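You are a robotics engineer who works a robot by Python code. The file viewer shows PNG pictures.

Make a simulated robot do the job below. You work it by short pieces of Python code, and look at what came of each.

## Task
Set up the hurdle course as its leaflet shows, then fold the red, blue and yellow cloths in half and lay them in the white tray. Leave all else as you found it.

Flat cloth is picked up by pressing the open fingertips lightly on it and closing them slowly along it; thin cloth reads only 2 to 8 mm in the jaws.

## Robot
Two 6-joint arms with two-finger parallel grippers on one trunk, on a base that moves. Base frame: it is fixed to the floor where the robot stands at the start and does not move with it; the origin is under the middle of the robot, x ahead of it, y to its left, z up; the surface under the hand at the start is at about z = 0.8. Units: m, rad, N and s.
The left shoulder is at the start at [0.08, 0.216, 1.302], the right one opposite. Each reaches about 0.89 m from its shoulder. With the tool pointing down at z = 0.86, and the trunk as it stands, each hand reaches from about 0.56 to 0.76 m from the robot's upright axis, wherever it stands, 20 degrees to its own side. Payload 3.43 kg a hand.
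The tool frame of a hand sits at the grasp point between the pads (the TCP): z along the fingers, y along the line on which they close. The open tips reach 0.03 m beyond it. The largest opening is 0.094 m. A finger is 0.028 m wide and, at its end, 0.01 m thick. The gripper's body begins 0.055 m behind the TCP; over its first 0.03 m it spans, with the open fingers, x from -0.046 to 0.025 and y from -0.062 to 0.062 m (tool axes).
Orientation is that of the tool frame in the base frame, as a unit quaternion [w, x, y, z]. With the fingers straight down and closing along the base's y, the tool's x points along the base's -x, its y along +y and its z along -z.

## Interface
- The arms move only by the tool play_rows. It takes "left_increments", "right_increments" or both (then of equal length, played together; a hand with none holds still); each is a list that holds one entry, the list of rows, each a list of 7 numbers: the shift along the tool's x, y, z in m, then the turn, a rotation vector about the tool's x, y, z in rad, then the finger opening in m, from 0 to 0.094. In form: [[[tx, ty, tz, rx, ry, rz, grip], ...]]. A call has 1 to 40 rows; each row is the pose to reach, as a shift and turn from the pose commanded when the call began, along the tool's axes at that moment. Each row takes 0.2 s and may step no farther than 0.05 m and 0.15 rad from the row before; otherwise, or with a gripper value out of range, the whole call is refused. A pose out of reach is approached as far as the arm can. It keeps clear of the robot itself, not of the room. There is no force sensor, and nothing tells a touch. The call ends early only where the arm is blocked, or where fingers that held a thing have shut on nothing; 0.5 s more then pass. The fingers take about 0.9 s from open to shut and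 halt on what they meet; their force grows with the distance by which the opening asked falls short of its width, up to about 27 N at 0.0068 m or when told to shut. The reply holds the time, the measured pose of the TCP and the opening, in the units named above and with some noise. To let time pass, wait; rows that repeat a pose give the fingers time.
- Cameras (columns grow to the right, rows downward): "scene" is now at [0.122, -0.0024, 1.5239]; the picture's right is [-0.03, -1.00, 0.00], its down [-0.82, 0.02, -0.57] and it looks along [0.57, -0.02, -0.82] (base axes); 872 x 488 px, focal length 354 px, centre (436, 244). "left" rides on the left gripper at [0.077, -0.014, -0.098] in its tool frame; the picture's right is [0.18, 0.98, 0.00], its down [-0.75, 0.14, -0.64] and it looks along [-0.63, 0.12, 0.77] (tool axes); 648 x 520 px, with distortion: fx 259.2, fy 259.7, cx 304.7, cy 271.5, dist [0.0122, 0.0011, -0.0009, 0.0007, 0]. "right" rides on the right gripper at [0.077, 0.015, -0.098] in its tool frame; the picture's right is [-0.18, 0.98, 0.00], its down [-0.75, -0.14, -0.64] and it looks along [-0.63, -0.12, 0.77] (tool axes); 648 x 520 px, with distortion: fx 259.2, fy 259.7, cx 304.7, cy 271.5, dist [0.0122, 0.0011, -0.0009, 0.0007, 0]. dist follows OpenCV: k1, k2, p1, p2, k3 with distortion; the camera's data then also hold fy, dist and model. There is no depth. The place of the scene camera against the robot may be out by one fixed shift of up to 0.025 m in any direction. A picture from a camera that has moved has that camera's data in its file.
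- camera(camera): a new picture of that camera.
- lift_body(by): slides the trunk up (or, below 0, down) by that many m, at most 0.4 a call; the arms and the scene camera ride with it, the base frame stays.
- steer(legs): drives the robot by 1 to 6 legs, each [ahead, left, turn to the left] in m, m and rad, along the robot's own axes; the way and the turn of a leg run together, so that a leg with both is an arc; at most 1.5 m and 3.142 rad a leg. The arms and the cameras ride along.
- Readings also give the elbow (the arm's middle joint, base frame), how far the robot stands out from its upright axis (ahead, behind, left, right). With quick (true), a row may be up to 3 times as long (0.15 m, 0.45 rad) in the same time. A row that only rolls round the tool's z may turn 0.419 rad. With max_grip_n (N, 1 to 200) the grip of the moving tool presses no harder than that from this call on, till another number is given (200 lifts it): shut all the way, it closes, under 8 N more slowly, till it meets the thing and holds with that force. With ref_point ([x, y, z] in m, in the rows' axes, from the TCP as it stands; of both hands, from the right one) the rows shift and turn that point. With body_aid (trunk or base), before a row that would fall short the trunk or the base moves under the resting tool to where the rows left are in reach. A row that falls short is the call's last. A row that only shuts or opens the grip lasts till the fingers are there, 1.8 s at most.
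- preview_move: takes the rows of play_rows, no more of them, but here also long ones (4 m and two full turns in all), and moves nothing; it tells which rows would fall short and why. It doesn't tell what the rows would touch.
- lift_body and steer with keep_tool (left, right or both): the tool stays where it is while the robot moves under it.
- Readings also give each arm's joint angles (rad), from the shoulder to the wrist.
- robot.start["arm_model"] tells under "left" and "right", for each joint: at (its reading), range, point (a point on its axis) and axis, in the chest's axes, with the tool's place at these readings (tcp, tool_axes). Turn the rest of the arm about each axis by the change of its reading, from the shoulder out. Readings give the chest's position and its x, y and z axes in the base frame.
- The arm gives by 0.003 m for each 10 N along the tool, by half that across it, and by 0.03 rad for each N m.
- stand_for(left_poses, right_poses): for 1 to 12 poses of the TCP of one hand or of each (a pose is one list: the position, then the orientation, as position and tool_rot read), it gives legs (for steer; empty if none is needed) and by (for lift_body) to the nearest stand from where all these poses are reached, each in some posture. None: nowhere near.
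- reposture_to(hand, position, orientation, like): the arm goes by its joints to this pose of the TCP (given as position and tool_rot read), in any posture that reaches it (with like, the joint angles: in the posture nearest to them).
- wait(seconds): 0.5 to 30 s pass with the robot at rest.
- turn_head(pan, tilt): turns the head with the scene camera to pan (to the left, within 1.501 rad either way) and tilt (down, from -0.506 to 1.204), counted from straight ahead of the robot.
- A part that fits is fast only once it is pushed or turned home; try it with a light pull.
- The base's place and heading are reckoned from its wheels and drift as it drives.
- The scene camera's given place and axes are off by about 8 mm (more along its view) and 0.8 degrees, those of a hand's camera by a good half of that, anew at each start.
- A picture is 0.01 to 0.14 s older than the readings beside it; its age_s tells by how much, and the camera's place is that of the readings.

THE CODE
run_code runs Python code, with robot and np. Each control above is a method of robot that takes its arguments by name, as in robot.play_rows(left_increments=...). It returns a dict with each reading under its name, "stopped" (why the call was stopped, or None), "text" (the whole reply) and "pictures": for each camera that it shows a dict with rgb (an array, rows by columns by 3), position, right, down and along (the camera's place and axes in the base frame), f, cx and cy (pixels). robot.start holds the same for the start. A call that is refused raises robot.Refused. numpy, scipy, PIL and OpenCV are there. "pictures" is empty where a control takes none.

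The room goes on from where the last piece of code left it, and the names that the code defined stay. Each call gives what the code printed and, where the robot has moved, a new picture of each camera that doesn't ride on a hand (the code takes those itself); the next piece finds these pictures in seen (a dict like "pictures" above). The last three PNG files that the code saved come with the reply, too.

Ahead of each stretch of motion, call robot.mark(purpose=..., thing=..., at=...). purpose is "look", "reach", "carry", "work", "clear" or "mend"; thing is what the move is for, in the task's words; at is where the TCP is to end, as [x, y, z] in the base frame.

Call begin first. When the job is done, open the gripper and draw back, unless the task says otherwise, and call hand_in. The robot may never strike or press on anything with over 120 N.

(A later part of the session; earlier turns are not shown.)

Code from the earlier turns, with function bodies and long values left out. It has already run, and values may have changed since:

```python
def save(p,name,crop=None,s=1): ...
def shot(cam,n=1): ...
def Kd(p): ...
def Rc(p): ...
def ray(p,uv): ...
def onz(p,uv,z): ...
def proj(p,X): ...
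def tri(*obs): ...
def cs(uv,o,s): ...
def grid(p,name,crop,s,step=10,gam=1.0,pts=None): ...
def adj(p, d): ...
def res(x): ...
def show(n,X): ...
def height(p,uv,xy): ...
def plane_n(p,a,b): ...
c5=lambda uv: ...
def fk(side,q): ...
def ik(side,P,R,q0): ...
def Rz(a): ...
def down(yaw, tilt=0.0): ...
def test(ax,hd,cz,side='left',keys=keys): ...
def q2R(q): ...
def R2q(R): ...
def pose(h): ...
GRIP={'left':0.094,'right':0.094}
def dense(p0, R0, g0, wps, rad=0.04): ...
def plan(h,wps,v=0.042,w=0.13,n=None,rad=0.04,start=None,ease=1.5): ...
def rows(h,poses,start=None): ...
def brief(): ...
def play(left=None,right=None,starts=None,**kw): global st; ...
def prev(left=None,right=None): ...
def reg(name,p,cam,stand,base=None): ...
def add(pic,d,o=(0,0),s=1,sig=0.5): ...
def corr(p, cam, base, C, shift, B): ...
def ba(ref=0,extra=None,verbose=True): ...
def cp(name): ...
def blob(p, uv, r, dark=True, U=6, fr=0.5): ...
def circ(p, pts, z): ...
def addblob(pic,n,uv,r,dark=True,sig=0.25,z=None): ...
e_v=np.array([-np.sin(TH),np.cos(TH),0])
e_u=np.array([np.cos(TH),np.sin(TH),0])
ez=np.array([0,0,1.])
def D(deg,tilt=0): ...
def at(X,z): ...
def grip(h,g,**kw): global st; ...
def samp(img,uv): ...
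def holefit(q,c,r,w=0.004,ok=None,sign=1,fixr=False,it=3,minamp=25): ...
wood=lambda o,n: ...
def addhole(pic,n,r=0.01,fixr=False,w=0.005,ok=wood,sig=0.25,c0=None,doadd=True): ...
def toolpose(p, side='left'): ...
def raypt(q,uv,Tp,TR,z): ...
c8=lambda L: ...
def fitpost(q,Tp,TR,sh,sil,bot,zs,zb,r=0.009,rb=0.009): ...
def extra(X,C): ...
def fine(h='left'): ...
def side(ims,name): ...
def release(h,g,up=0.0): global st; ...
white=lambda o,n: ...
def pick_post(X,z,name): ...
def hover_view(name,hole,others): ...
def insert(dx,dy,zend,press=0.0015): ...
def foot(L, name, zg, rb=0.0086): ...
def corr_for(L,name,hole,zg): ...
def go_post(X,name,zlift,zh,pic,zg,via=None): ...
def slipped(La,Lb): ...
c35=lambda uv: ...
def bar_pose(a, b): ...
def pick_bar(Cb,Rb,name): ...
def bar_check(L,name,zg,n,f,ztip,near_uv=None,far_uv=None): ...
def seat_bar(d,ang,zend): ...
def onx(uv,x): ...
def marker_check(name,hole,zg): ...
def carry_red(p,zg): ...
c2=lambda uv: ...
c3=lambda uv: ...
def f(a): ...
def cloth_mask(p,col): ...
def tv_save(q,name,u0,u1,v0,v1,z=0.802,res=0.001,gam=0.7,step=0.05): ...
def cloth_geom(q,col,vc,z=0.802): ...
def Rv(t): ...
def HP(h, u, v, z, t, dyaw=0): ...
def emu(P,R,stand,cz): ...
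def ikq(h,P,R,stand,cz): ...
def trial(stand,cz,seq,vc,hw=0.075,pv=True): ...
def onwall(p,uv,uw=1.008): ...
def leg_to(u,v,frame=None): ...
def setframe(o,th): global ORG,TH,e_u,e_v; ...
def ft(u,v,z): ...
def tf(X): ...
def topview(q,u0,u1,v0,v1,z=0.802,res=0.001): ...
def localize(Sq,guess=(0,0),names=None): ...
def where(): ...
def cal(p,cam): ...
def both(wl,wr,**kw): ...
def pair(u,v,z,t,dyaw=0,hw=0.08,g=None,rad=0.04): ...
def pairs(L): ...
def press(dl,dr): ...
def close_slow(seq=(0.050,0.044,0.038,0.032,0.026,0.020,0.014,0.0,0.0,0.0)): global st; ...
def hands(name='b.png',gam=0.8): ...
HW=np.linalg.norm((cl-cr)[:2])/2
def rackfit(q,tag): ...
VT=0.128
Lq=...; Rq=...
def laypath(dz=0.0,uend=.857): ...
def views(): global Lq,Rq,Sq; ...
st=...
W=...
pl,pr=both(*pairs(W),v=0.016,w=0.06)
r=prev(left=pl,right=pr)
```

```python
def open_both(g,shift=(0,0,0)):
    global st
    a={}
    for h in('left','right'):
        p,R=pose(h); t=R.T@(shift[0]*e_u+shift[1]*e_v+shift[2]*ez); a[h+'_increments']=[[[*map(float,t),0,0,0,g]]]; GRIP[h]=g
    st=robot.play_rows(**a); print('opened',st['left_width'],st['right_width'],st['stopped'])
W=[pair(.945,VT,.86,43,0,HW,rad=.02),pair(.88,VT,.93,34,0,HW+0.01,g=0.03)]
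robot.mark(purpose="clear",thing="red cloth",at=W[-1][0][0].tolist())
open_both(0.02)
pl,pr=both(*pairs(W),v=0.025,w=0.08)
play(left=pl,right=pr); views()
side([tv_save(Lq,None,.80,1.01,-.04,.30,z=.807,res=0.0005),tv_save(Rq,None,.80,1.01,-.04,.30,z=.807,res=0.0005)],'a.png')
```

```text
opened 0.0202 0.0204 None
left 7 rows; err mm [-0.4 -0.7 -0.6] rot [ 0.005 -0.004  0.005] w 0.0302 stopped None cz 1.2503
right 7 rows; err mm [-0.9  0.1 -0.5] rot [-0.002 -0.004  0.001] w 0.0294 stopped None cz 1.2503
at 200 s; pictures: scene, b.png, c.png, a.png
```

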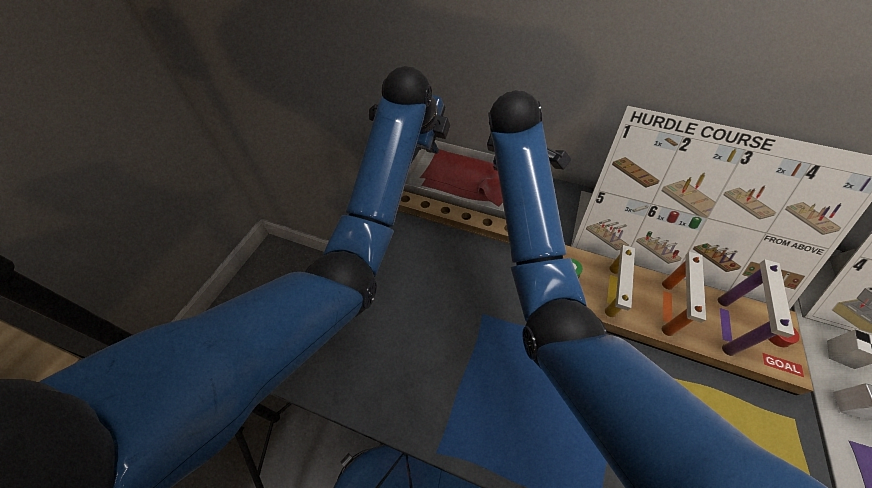

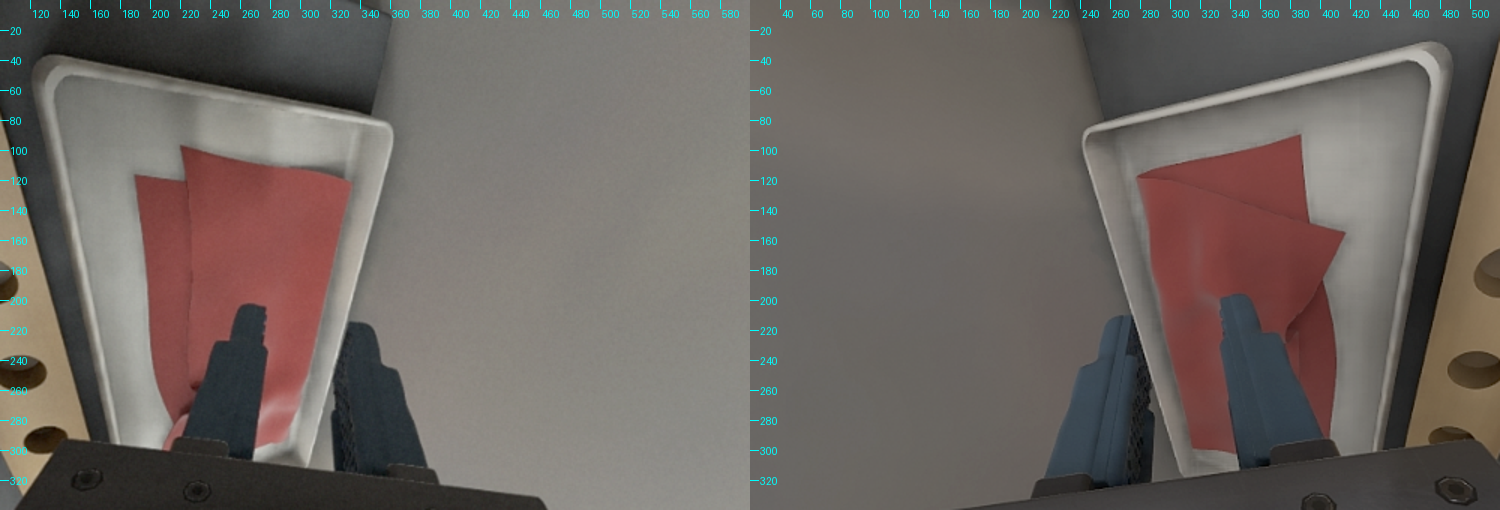

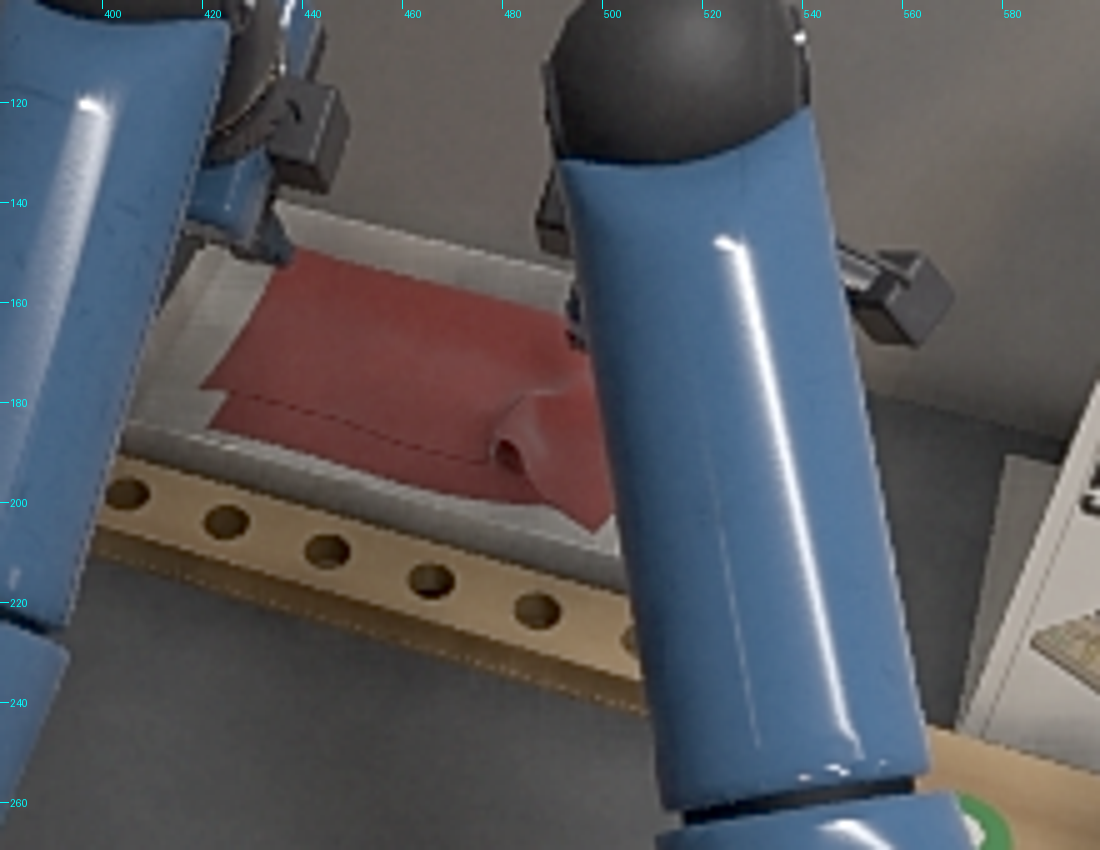

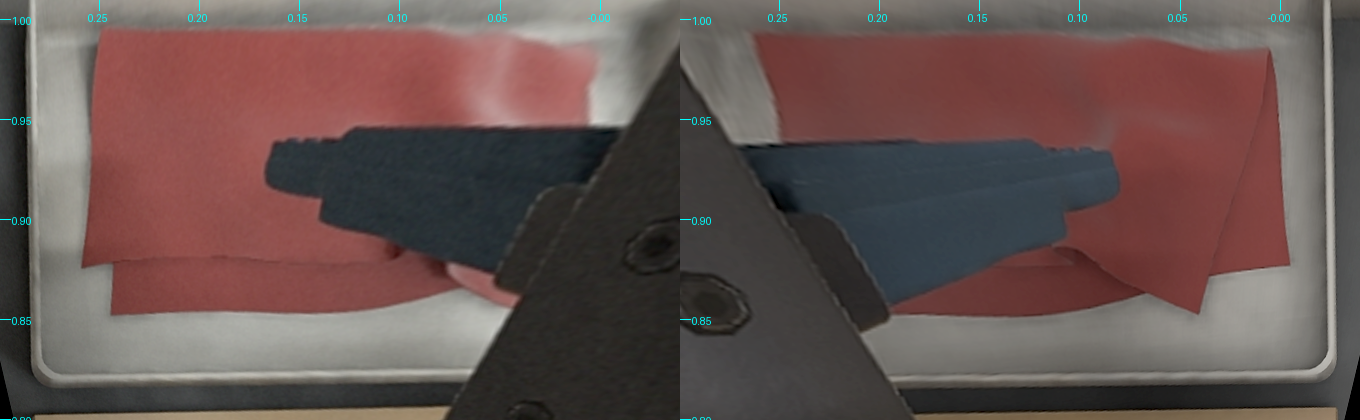

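```python
def one(h,u,v,z,t,g=None,rad=0.02,dyaw=0): P_,R_=HP(h,u,v,z,t,dyaw); return (P_,R_,g,rad)
wl=[one('left',.90,.238,.85,25,0.0),one('left',.90,.238,.8115,25)]
wr=[one('right',.88,.048,.85,25,0.0),one('right',.88,.048,.8105,25)]
pl,pr=both(wl,wr,v=0.016,w=0.06)
r=prev(left=pl,right=pr)
if 'fall short' not in r['text']:
    robot.mark(purpose="mend",thing="red cloth, corners not meeting",at=pr[-1][0].tolist())
    play(left=pl,right=pr); brief(); views()
```

```text
every row is in reach
left 10 rows; err mm [0.3 0.3 0. ] rot [-0.002  0.003 -0.006] w 0.0 stopped None cz 1.2503
right 10 rows; err mm [0.  0.3 0.5] rot [-0.001 -0.004 -0.004] w 0.0 stopped None cz 1.2503
t 202.8 stopped None chest z 1.2503 base [0.1516, -0.0133, 0.376]
  left [0.8149 0.4223 0.8387] tf [0.8876 0.2382 0.8387] w 0.0 q [-0.058, 0.846, 0.0, 0.801, 0.049, -1.216, -1.684]
  right [0.835  0.2324 0.8382] tf [0.8674 0.0483 0.8382] w 0.0 q [-0.36, 0.782, 0.0, 0.92, -0.222, -1.319, -1.037]
at 203 s; pictures: scene, b.png, c.png
```

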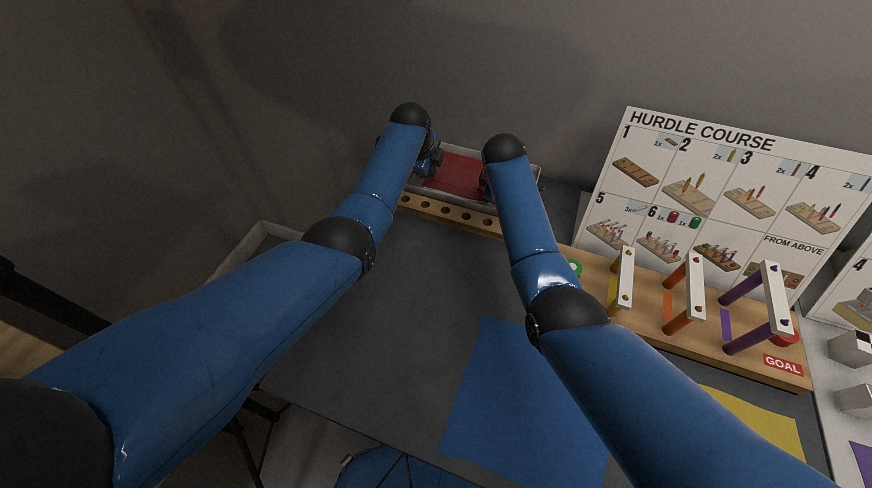

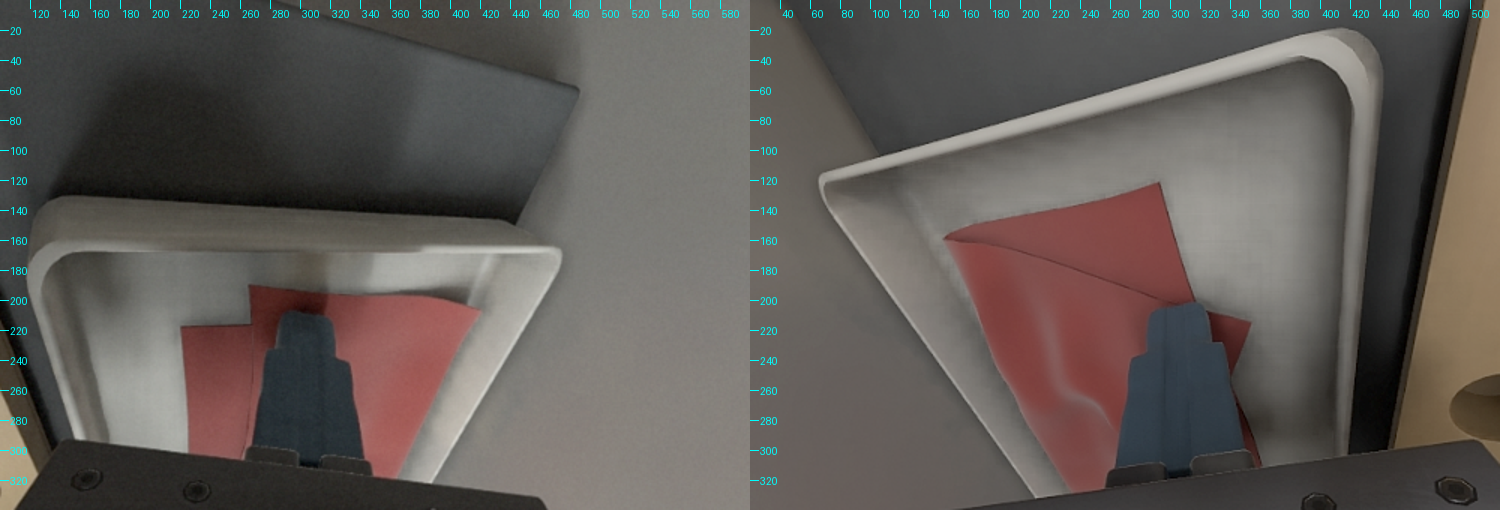

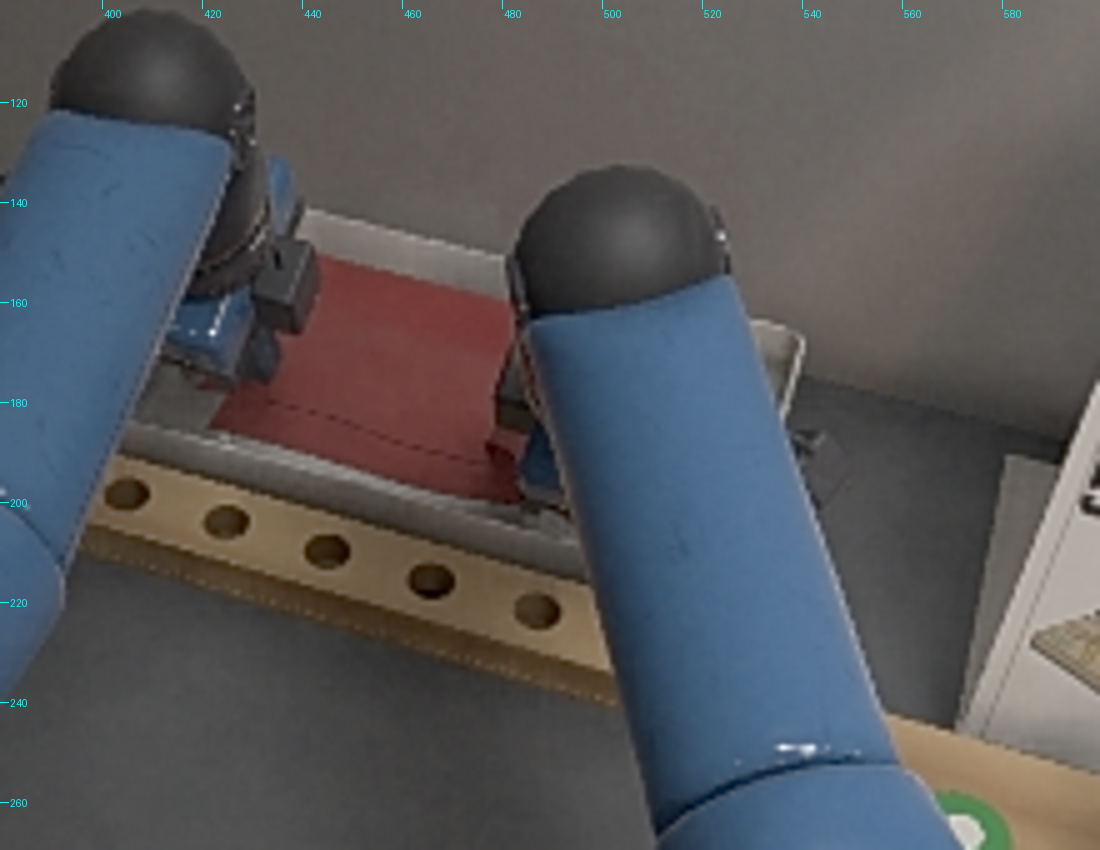

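```python
def touch(maxd=0.008,step=0.002,hs=('left','right'),thr=0.0009):
    z0={h:pose(h)[0][2] for h in hs}; cmd={h:0. for h in hs}; done={h:False for h in hs}
    while not all(done.values()) and max(cmd.values())<maxd-1e-6:
        a={}
        for h in hs:
            p,R=pose(h); s=0 if done[h] else step; cmd[h]+=s; a[h]=[(p-ez*s,R,GRIP[h])]
        play(**a)
        for h in hs: done[h]=done[h] or (cmd[h]-(z0[h]-pose(h)[0][2]))>thr
        print({h:(round(cmd[h]*1000,1),round((z0[h]-pose(h)[0][2])*1000,1),done[h]) for h in hs})
    return done
touch(); brief()
```

```text
left 1 rows; err mm [-0.5 -0.4  1. ] rot [0.003 0.    0.001] w 0.0 stopped None cz 1.2504
right 1 rows; err mm [0.3 0.2 1. ] rot [ 0.002 -0.001  0.   ] w 0.0 stopped None cz 1.2504
{'left': (2.0, np.float64(1.0), np.True_), 'right': (2.0, np.float64(1.0), np.True_)}
t 203.5 stopped None chest z 1.2504 base [0.1516, -0.0133, 0.376]
  left [0.8144 0.4219 0.8377] tf [0.8871 0.2379 0.8377] w 0.0 q [-0.058, 0.845, 0.0, 0.799, 0.049, -1.213, -1.684]
  right [0.8353 0.2326 0.8372] tf [0.8678 0.0484 0.8372] w 0.0 q [-0.36, 0.784, 0.0, 0.911, -0.222, -1.312, -1.035]
at 203 s; pictures: scene
```

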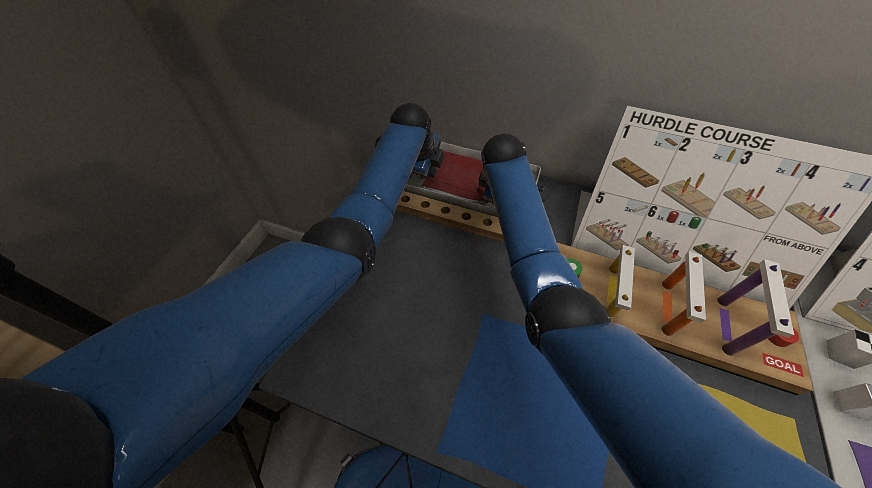

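```python
def slide(dl,dr,n):
    a={}
    for h,d in(('left',dl),('right',dr)):
        if d is None: continue
        p,R=pose(h); D_=d[0]*e_u+d[1]*e_v
        a[h]=[(p+D_*(i+1)/n+ez*d[2],R,GRIP[h]) for i in range(n)]
    play(**a)
def tops(name='a.png',z=.807): side([tv_save(Lq,None,.80,1.01,-.04,.30,z=z,res=0.0005),tv_save(Rq,None,.80,1.01,-.04,.30,z=z,res=0.0005)],name)
slide((-.008,-.004,-.0007),(.003,-.016,-.0007),3); brief(); views(); tops()
```

```text
left 3 rows; err mm [-0.1 -0.3  0.6] rot [-0.002 -0.003 -0.002] w 0.0 stopped None cz 1.2503
right 3 rows; err mm [-0.8  0.3  0.5] rot [0.003 0.    0.001] w 0.0 stopped None cz 1.2503
t 204.5 stopped None chest z 1.2503 base [0.1516, -0.0133, 0.376]
  left [0.8073 0.416  0.8376] tf [0.8789 0.2336 0.8376] w 0.0 q [-0.065, 0.805, 0.0, 0.876, 0.045, -1.248, -1.677]
  right [0.8408 0.2179 0.837 ] tf [0.8701 0.0329 0.837 ] w 0.0 q [-0.333, 0.761, 0.0, 0.953, -0.208, -1.326, -1.065]
at 204 s; pictures: scene, b.png, c.png, a.png
```

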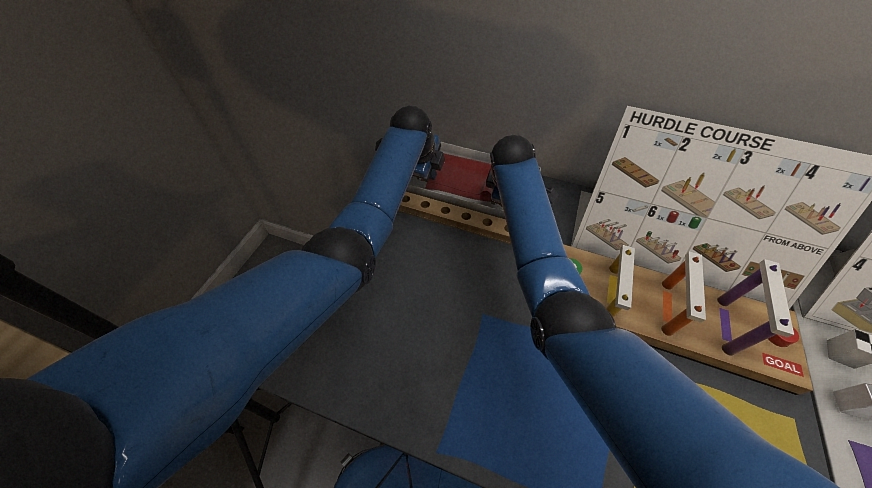

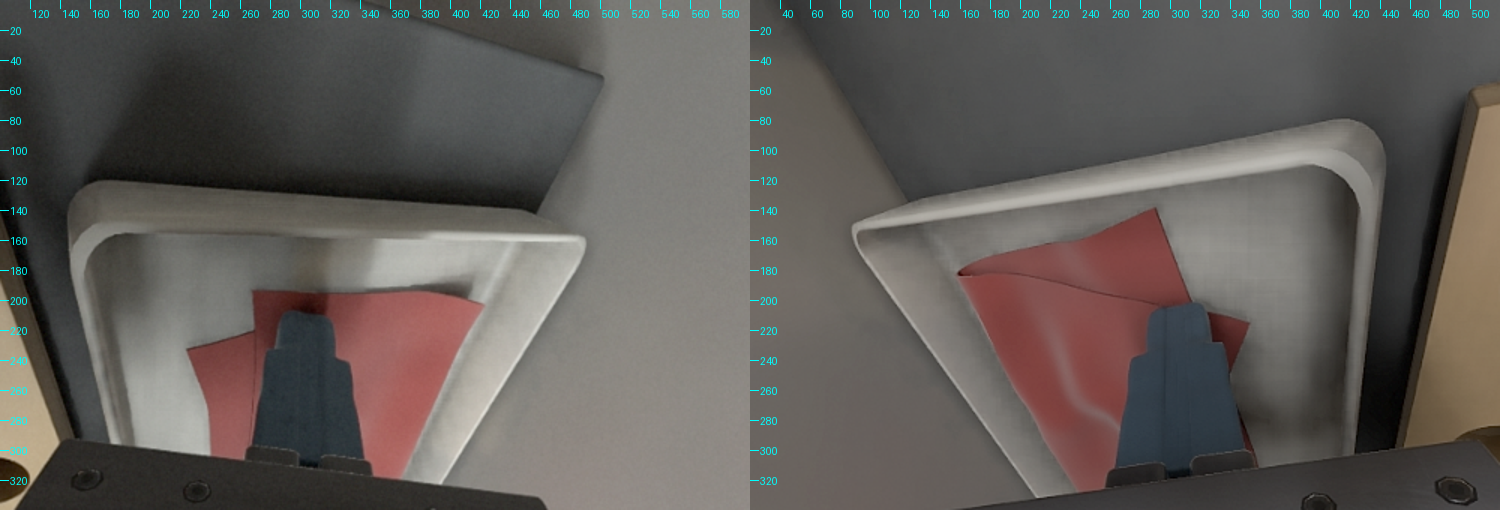

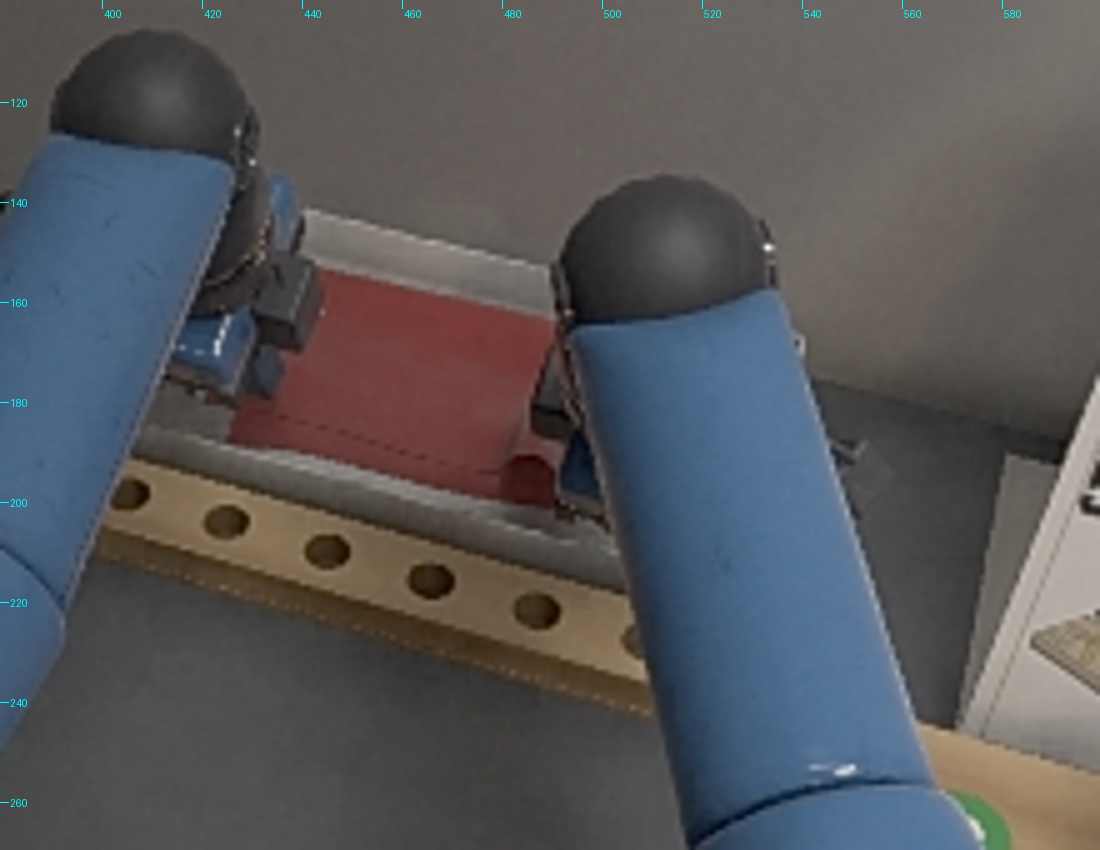

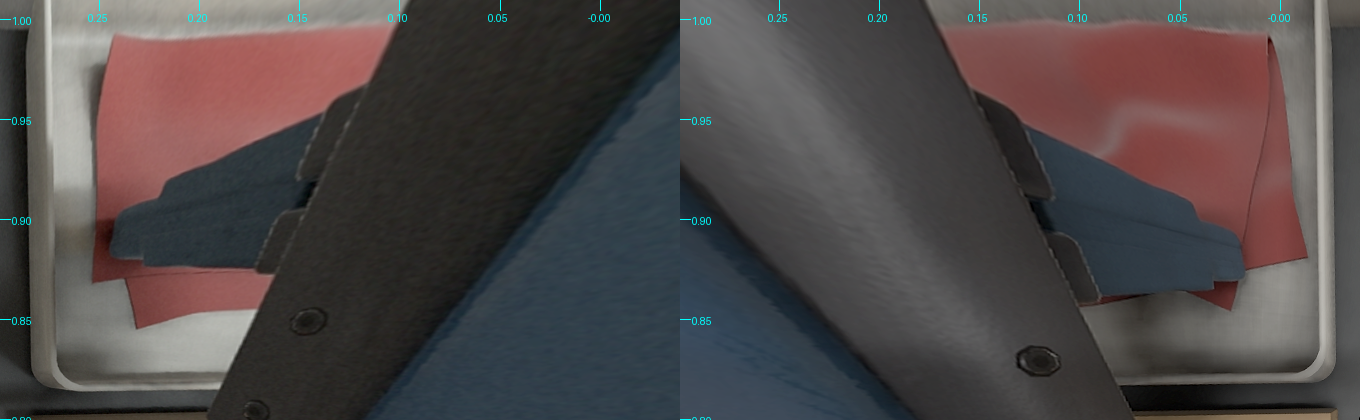

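```python
tl=tf(pose('left')[0]+pose('left')[1][:,2]*.03); tr=tf(pose('right')[0]+pose('right')[1][:,2]*.03); print(tl,tr)
wl=[one('left',tl[0],tl[1],.818,25,rad=.004),one('left',.894,.256,.818,25,rad=.004),one('left',.894,.256,.8097,25)]
wr=[one('right',tr[0],tr[1],.818,25,rad=.004),one('right',.8705,.036,.818,25,rad=.004),one('right',.8705,.036,.8095,25)]
pl,pr=both(wl,wr,v=0.008,w=0.06,ease=1)
play(left=pl,right=pr); brief()
slide((-.011,-.004,0),(.003,-.02,0),4); brief(); views(); tops()
```

```text
[0.8915 0.2335 0.8104] [0.8829 0.0329 0.8099]
left 6 rows; err mm [-0.2  0.8  0. ] rot [-0.002  0.002  0.001] w 0.0 stopped None cz 1.2504
right 6 rows; err mm [ 0.6 -0.4 -0.6] rot [-0.001  0.002 -0.004] w 0.0 stopped None cz 1.2504
t 206.0 stopped None chest z 1.2504 base [0.1516, -0.0133, 0.376]
  left [0.8048 0.4392 0.8369] tf [0.8813 0.2568 0.8369] w 0.0 q [-0.028, 0.827, 0.0, 0.827, 0.059, -1.227, -1.707]
  right [0.8288 0.2179 0.8361] tf [0.8583 0.0354 0.8361] w 0.0 q [-0.346, 0.731, 0.0, 1.007, -0.211, -1.36, -1.058]
left 4 rows; err mm [ 0.2 -0.4 -0.1] rot [0. 0. 0.] w 0.0 stopped None cz 1.2503
right 4 rows; err mm [-0.1 -0.5 -0.1] rot [0. 0. 0.] w 0.0 stopped None cz 1.2503
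t 207.2 stopped None chest z 1.2503 base [0.1516, -0.0133, 0.376]
  left [0.7951 0.4326 0.8368] tf [0.8704 0.2524 0.8368] w 0.0 q [-0.031, 0.777, 0.0, 0.925, 0.056, -1.271, -1.698]
  right [0.8358 0.1985 0.836 ] tf [0.8611 0.015  0.836 ] w 0.0 q [-0.312, 0.703, 0.0, 1.059, -0.197, -1.375, -1.096]
at 207 s; pictures: scene, b.png, c.png, a.png
```

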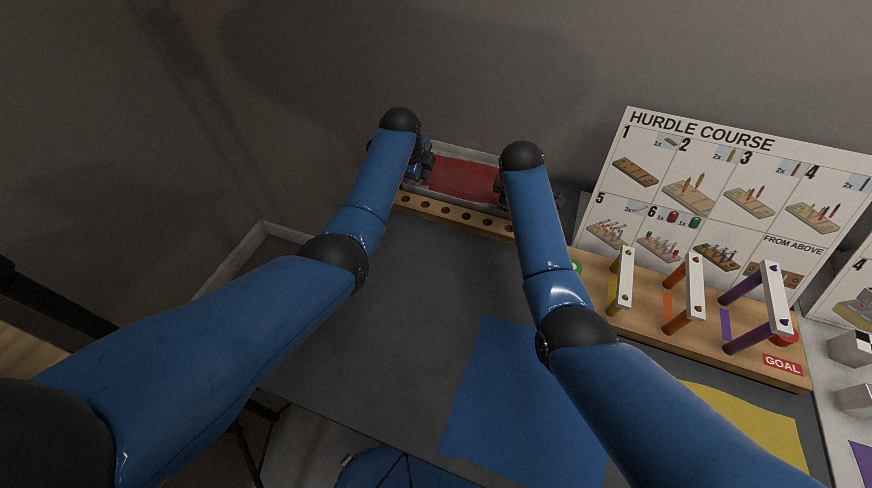

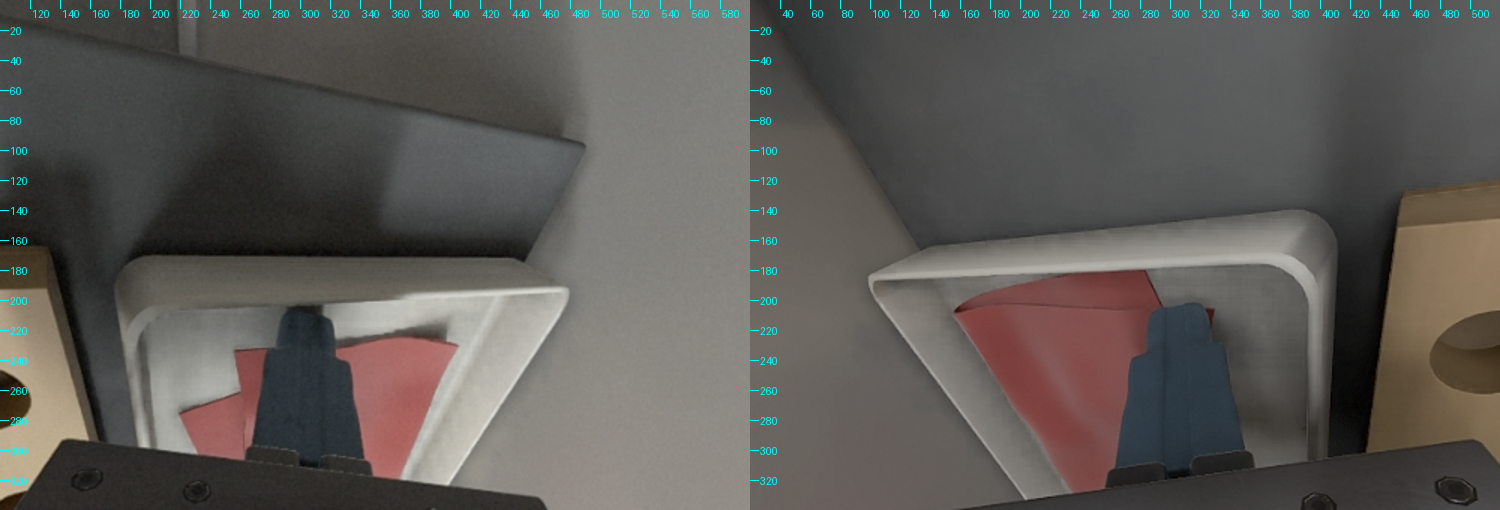

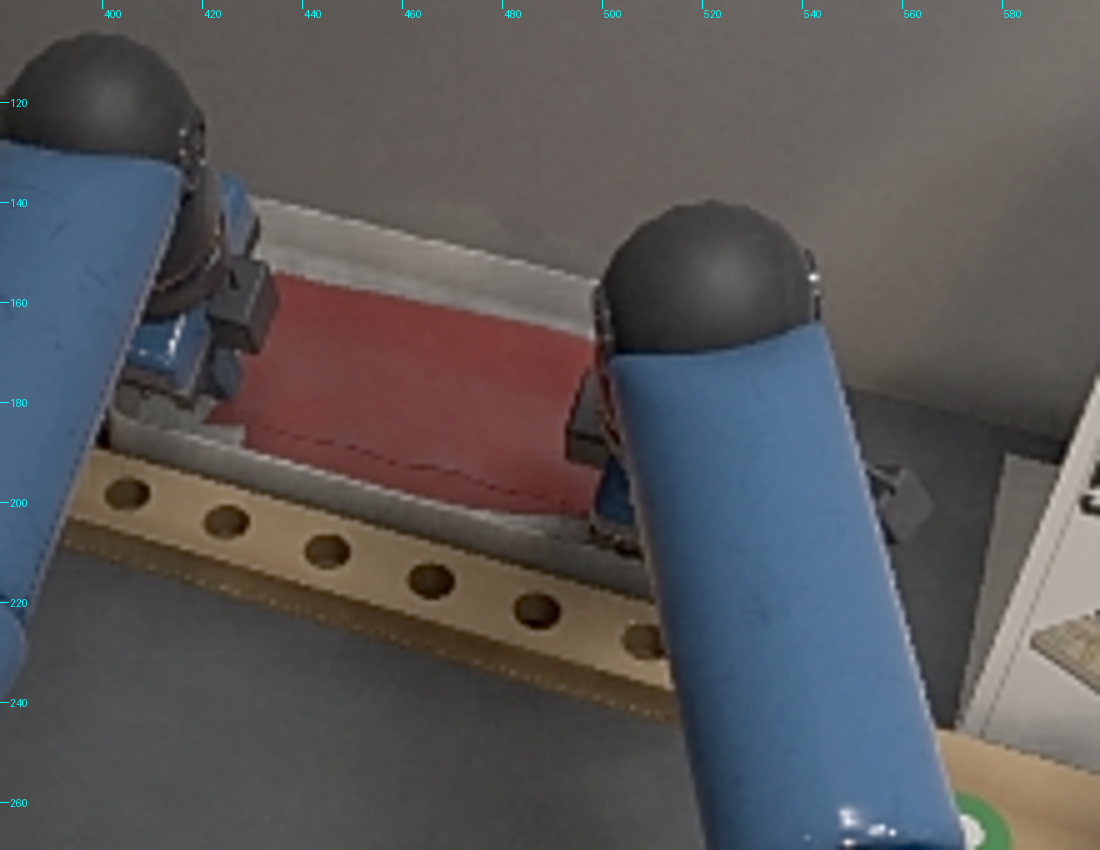

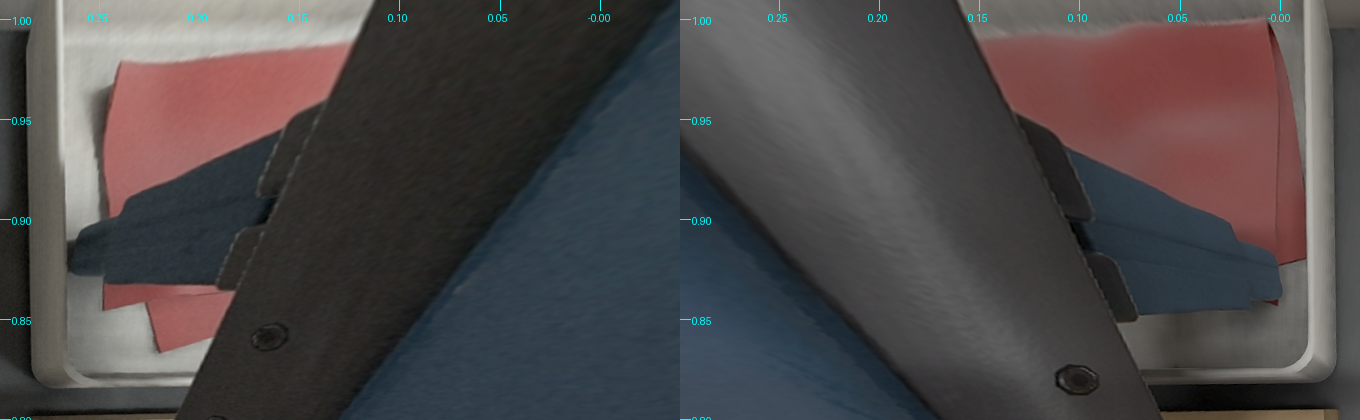

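```python
tl=tf(pose('left')[0]+pose('left')[1][:,2]*.03); print(tl)
wl=[one('left',tl[0],tl[1],.82,23,rad=.005),one('left',.8555,.203,.82,15,rad=.005),one('left',.8555,.203,.8078,15)]
pl=plan('left',wl,v=0.014,w=0.06,ease=1)
r=prev(left=pl)
if 'fall short' not in r['text']:
    play(left=pl); brief()
    slide((.002,.013,0),(.003,-.005,0),4); brief(); views(); tops()
```

```text
[0.883  0.2524 0.8096]
every row is in reach
left 7 rows; err mm [-0.1  0.1  0.1] rot [-0.001  0.003  0.003] w 0.0 stopped None cz 1.2503
t 208.9 stopped None chest z 1.2503 base [0.1516, -0.0133, 0.376]
  left [0.7832 0.3796 0.8369] tf [0.8477 0.2031 0.8369] w 0.0 q [-0.115, 0.806, 0.0, 0.908, 0.012, -1.456, -1.609]
  right [0.836  0.1983 0.836 ] tf [0.8612 0.0148 0.836 ] w 0.0 q [-0.312, 0.703, 0.0, 1.059, -0.197, -1.375, -1.096]
left 4 rows; err mm [-0.2 -0.3  0. ] rot [-0.003 -0.    -0.   ] w 0.0 stopped None cz 1.2503
right 4 rows; err mm [-0.4  0.7  0. ] rot [ 0.001 -0.001  0.002] w 0.0 stopped None cz 1.2503
t 210.2 stopped None chest z 1.2503 base [0.1516, -0.0133, 0.376]
  left [0.7822 0.3924 0.8369] tf [0.8494 0.2158 0.8369] w 0.0 q [-0.094, 0.819, 0.0, 0.885, 0.019, -1.447, -1.632]
  right [0.8396 0.1947 0.836 ] tf [0.864  0.0105 0.836 ] w 0.0 q [-0.304, 0.705, 0.0, 1.054, -0.194, -1.372, -1.105]
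at 210 s; pictures: scene, b.png, c.png, a.png
```

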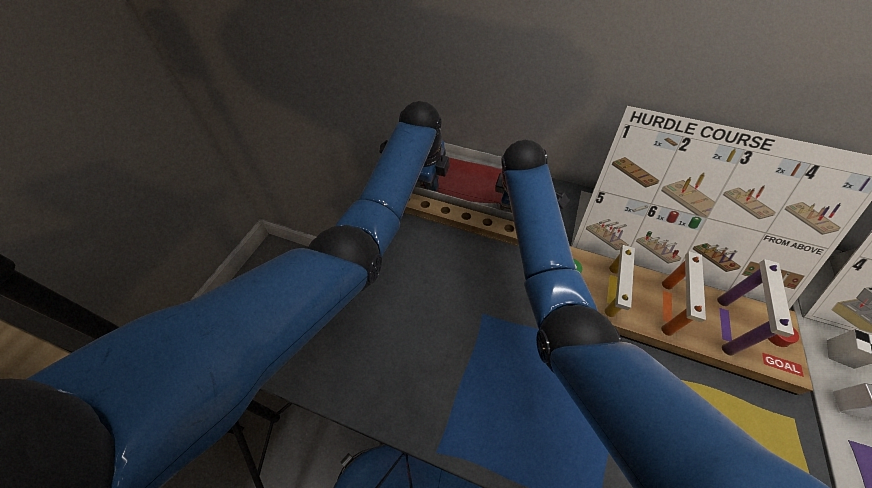

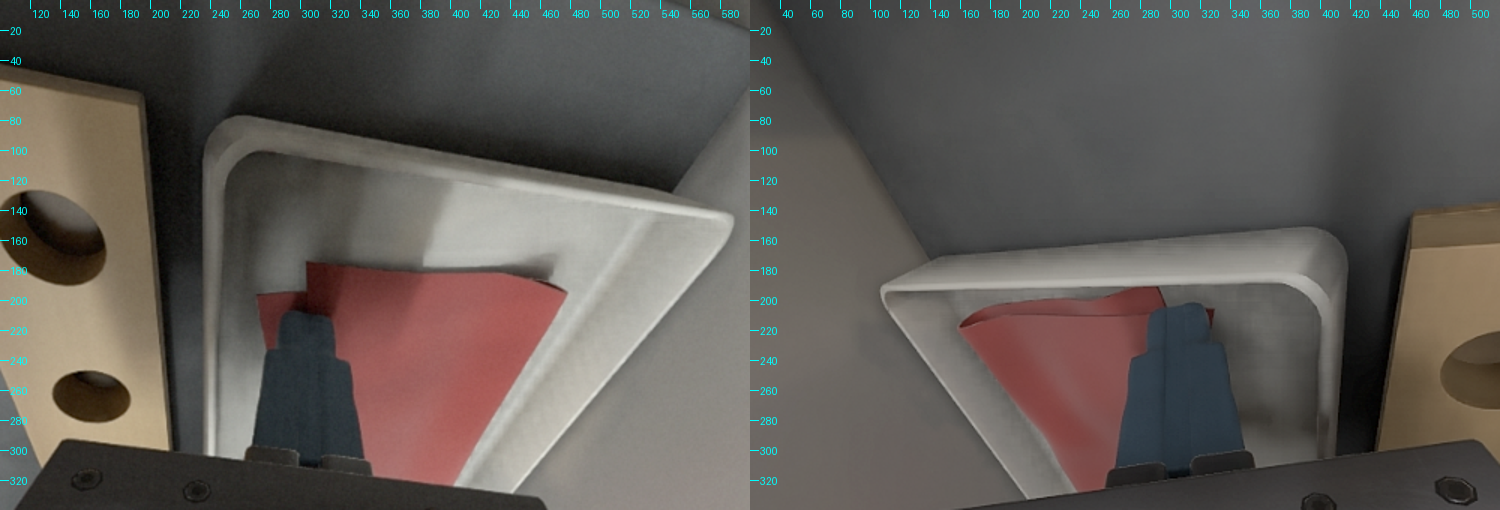

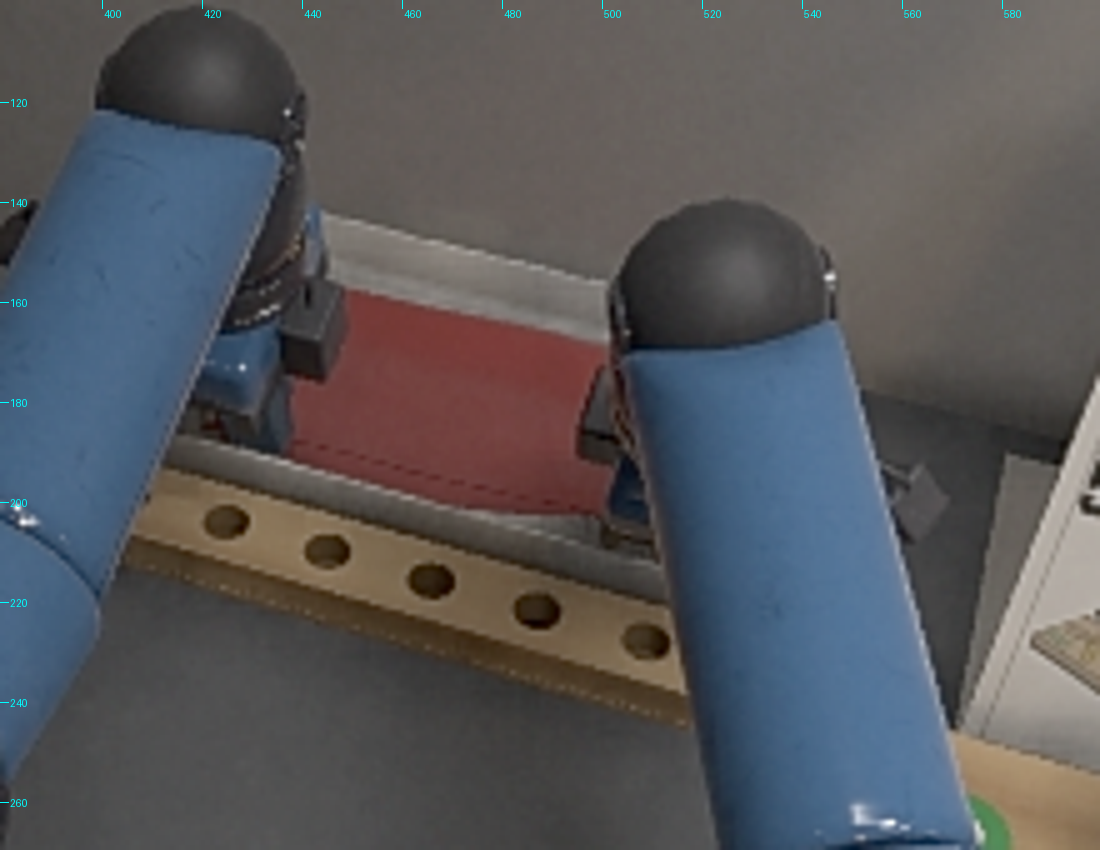

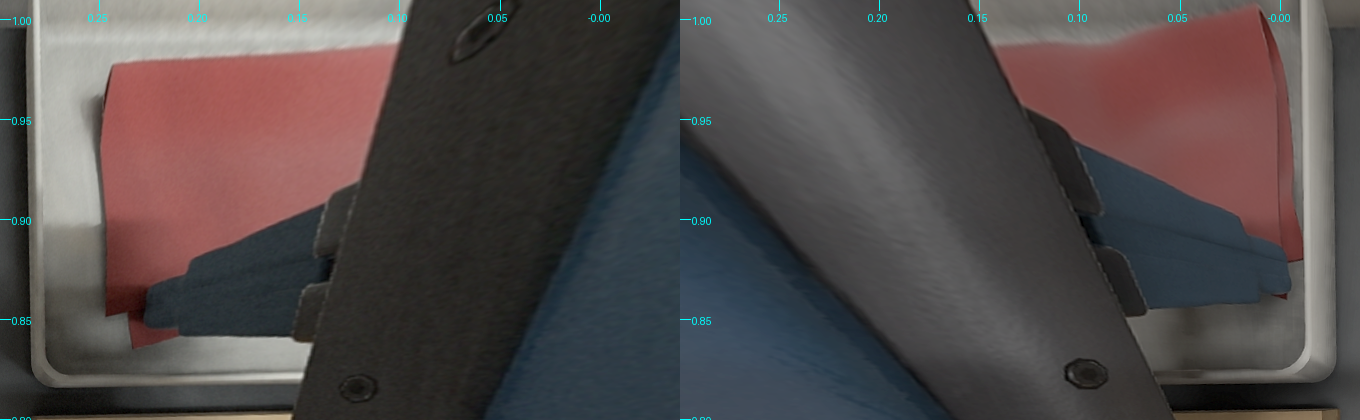

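```python
slide((.002,.008,0),(0,0,0),3)
tl=tf(pose('left')[0]+pose('left')[1][:,2]*.03); tr=tf(pose('right')[0]+pose('right')[1][:,2]*.03)
wl=[one('left',tl[0],tl[1],.85,17,rad=.02),one('left',.80,.22,.92,25,0.04)]
wr=[one('right',tr[0],tr[1],.85,25,rad=.02),one('right',.80,.02,.92,25,0.04)]
pl,pr=both(wl,wr,v=0.03,w=0.08)
robot.mark(purpose="clear",thing="red cloth",at=pl[-1][0].tolist())
play(left=pl,right=pr); views(); tops()
```

```text
left 3 rows; err mm [ 0.5 -0.3 -0.1] rot [0. 0. 0.] w 0.0 stopped None cz 1.2503
right 3 rows; err mm [0.1 0.1 0. ] rot [0. 0. 0.] w 0.0 stopped None cz 1.2503
left 7 rows; err mm [ 0.5 -0.1 -1.3] rot [ 0.005 -0.003 -0.001] w 0.0405 stopped None cz 1.2503
right 7 rows; err mm [ 1.2  0.1 -1.4] rot [-0.003  0.009  0.006] w 0.04 stopped None cz 1.2503
at 213 s; pictures: scene, b.png, c.png, a.png
```

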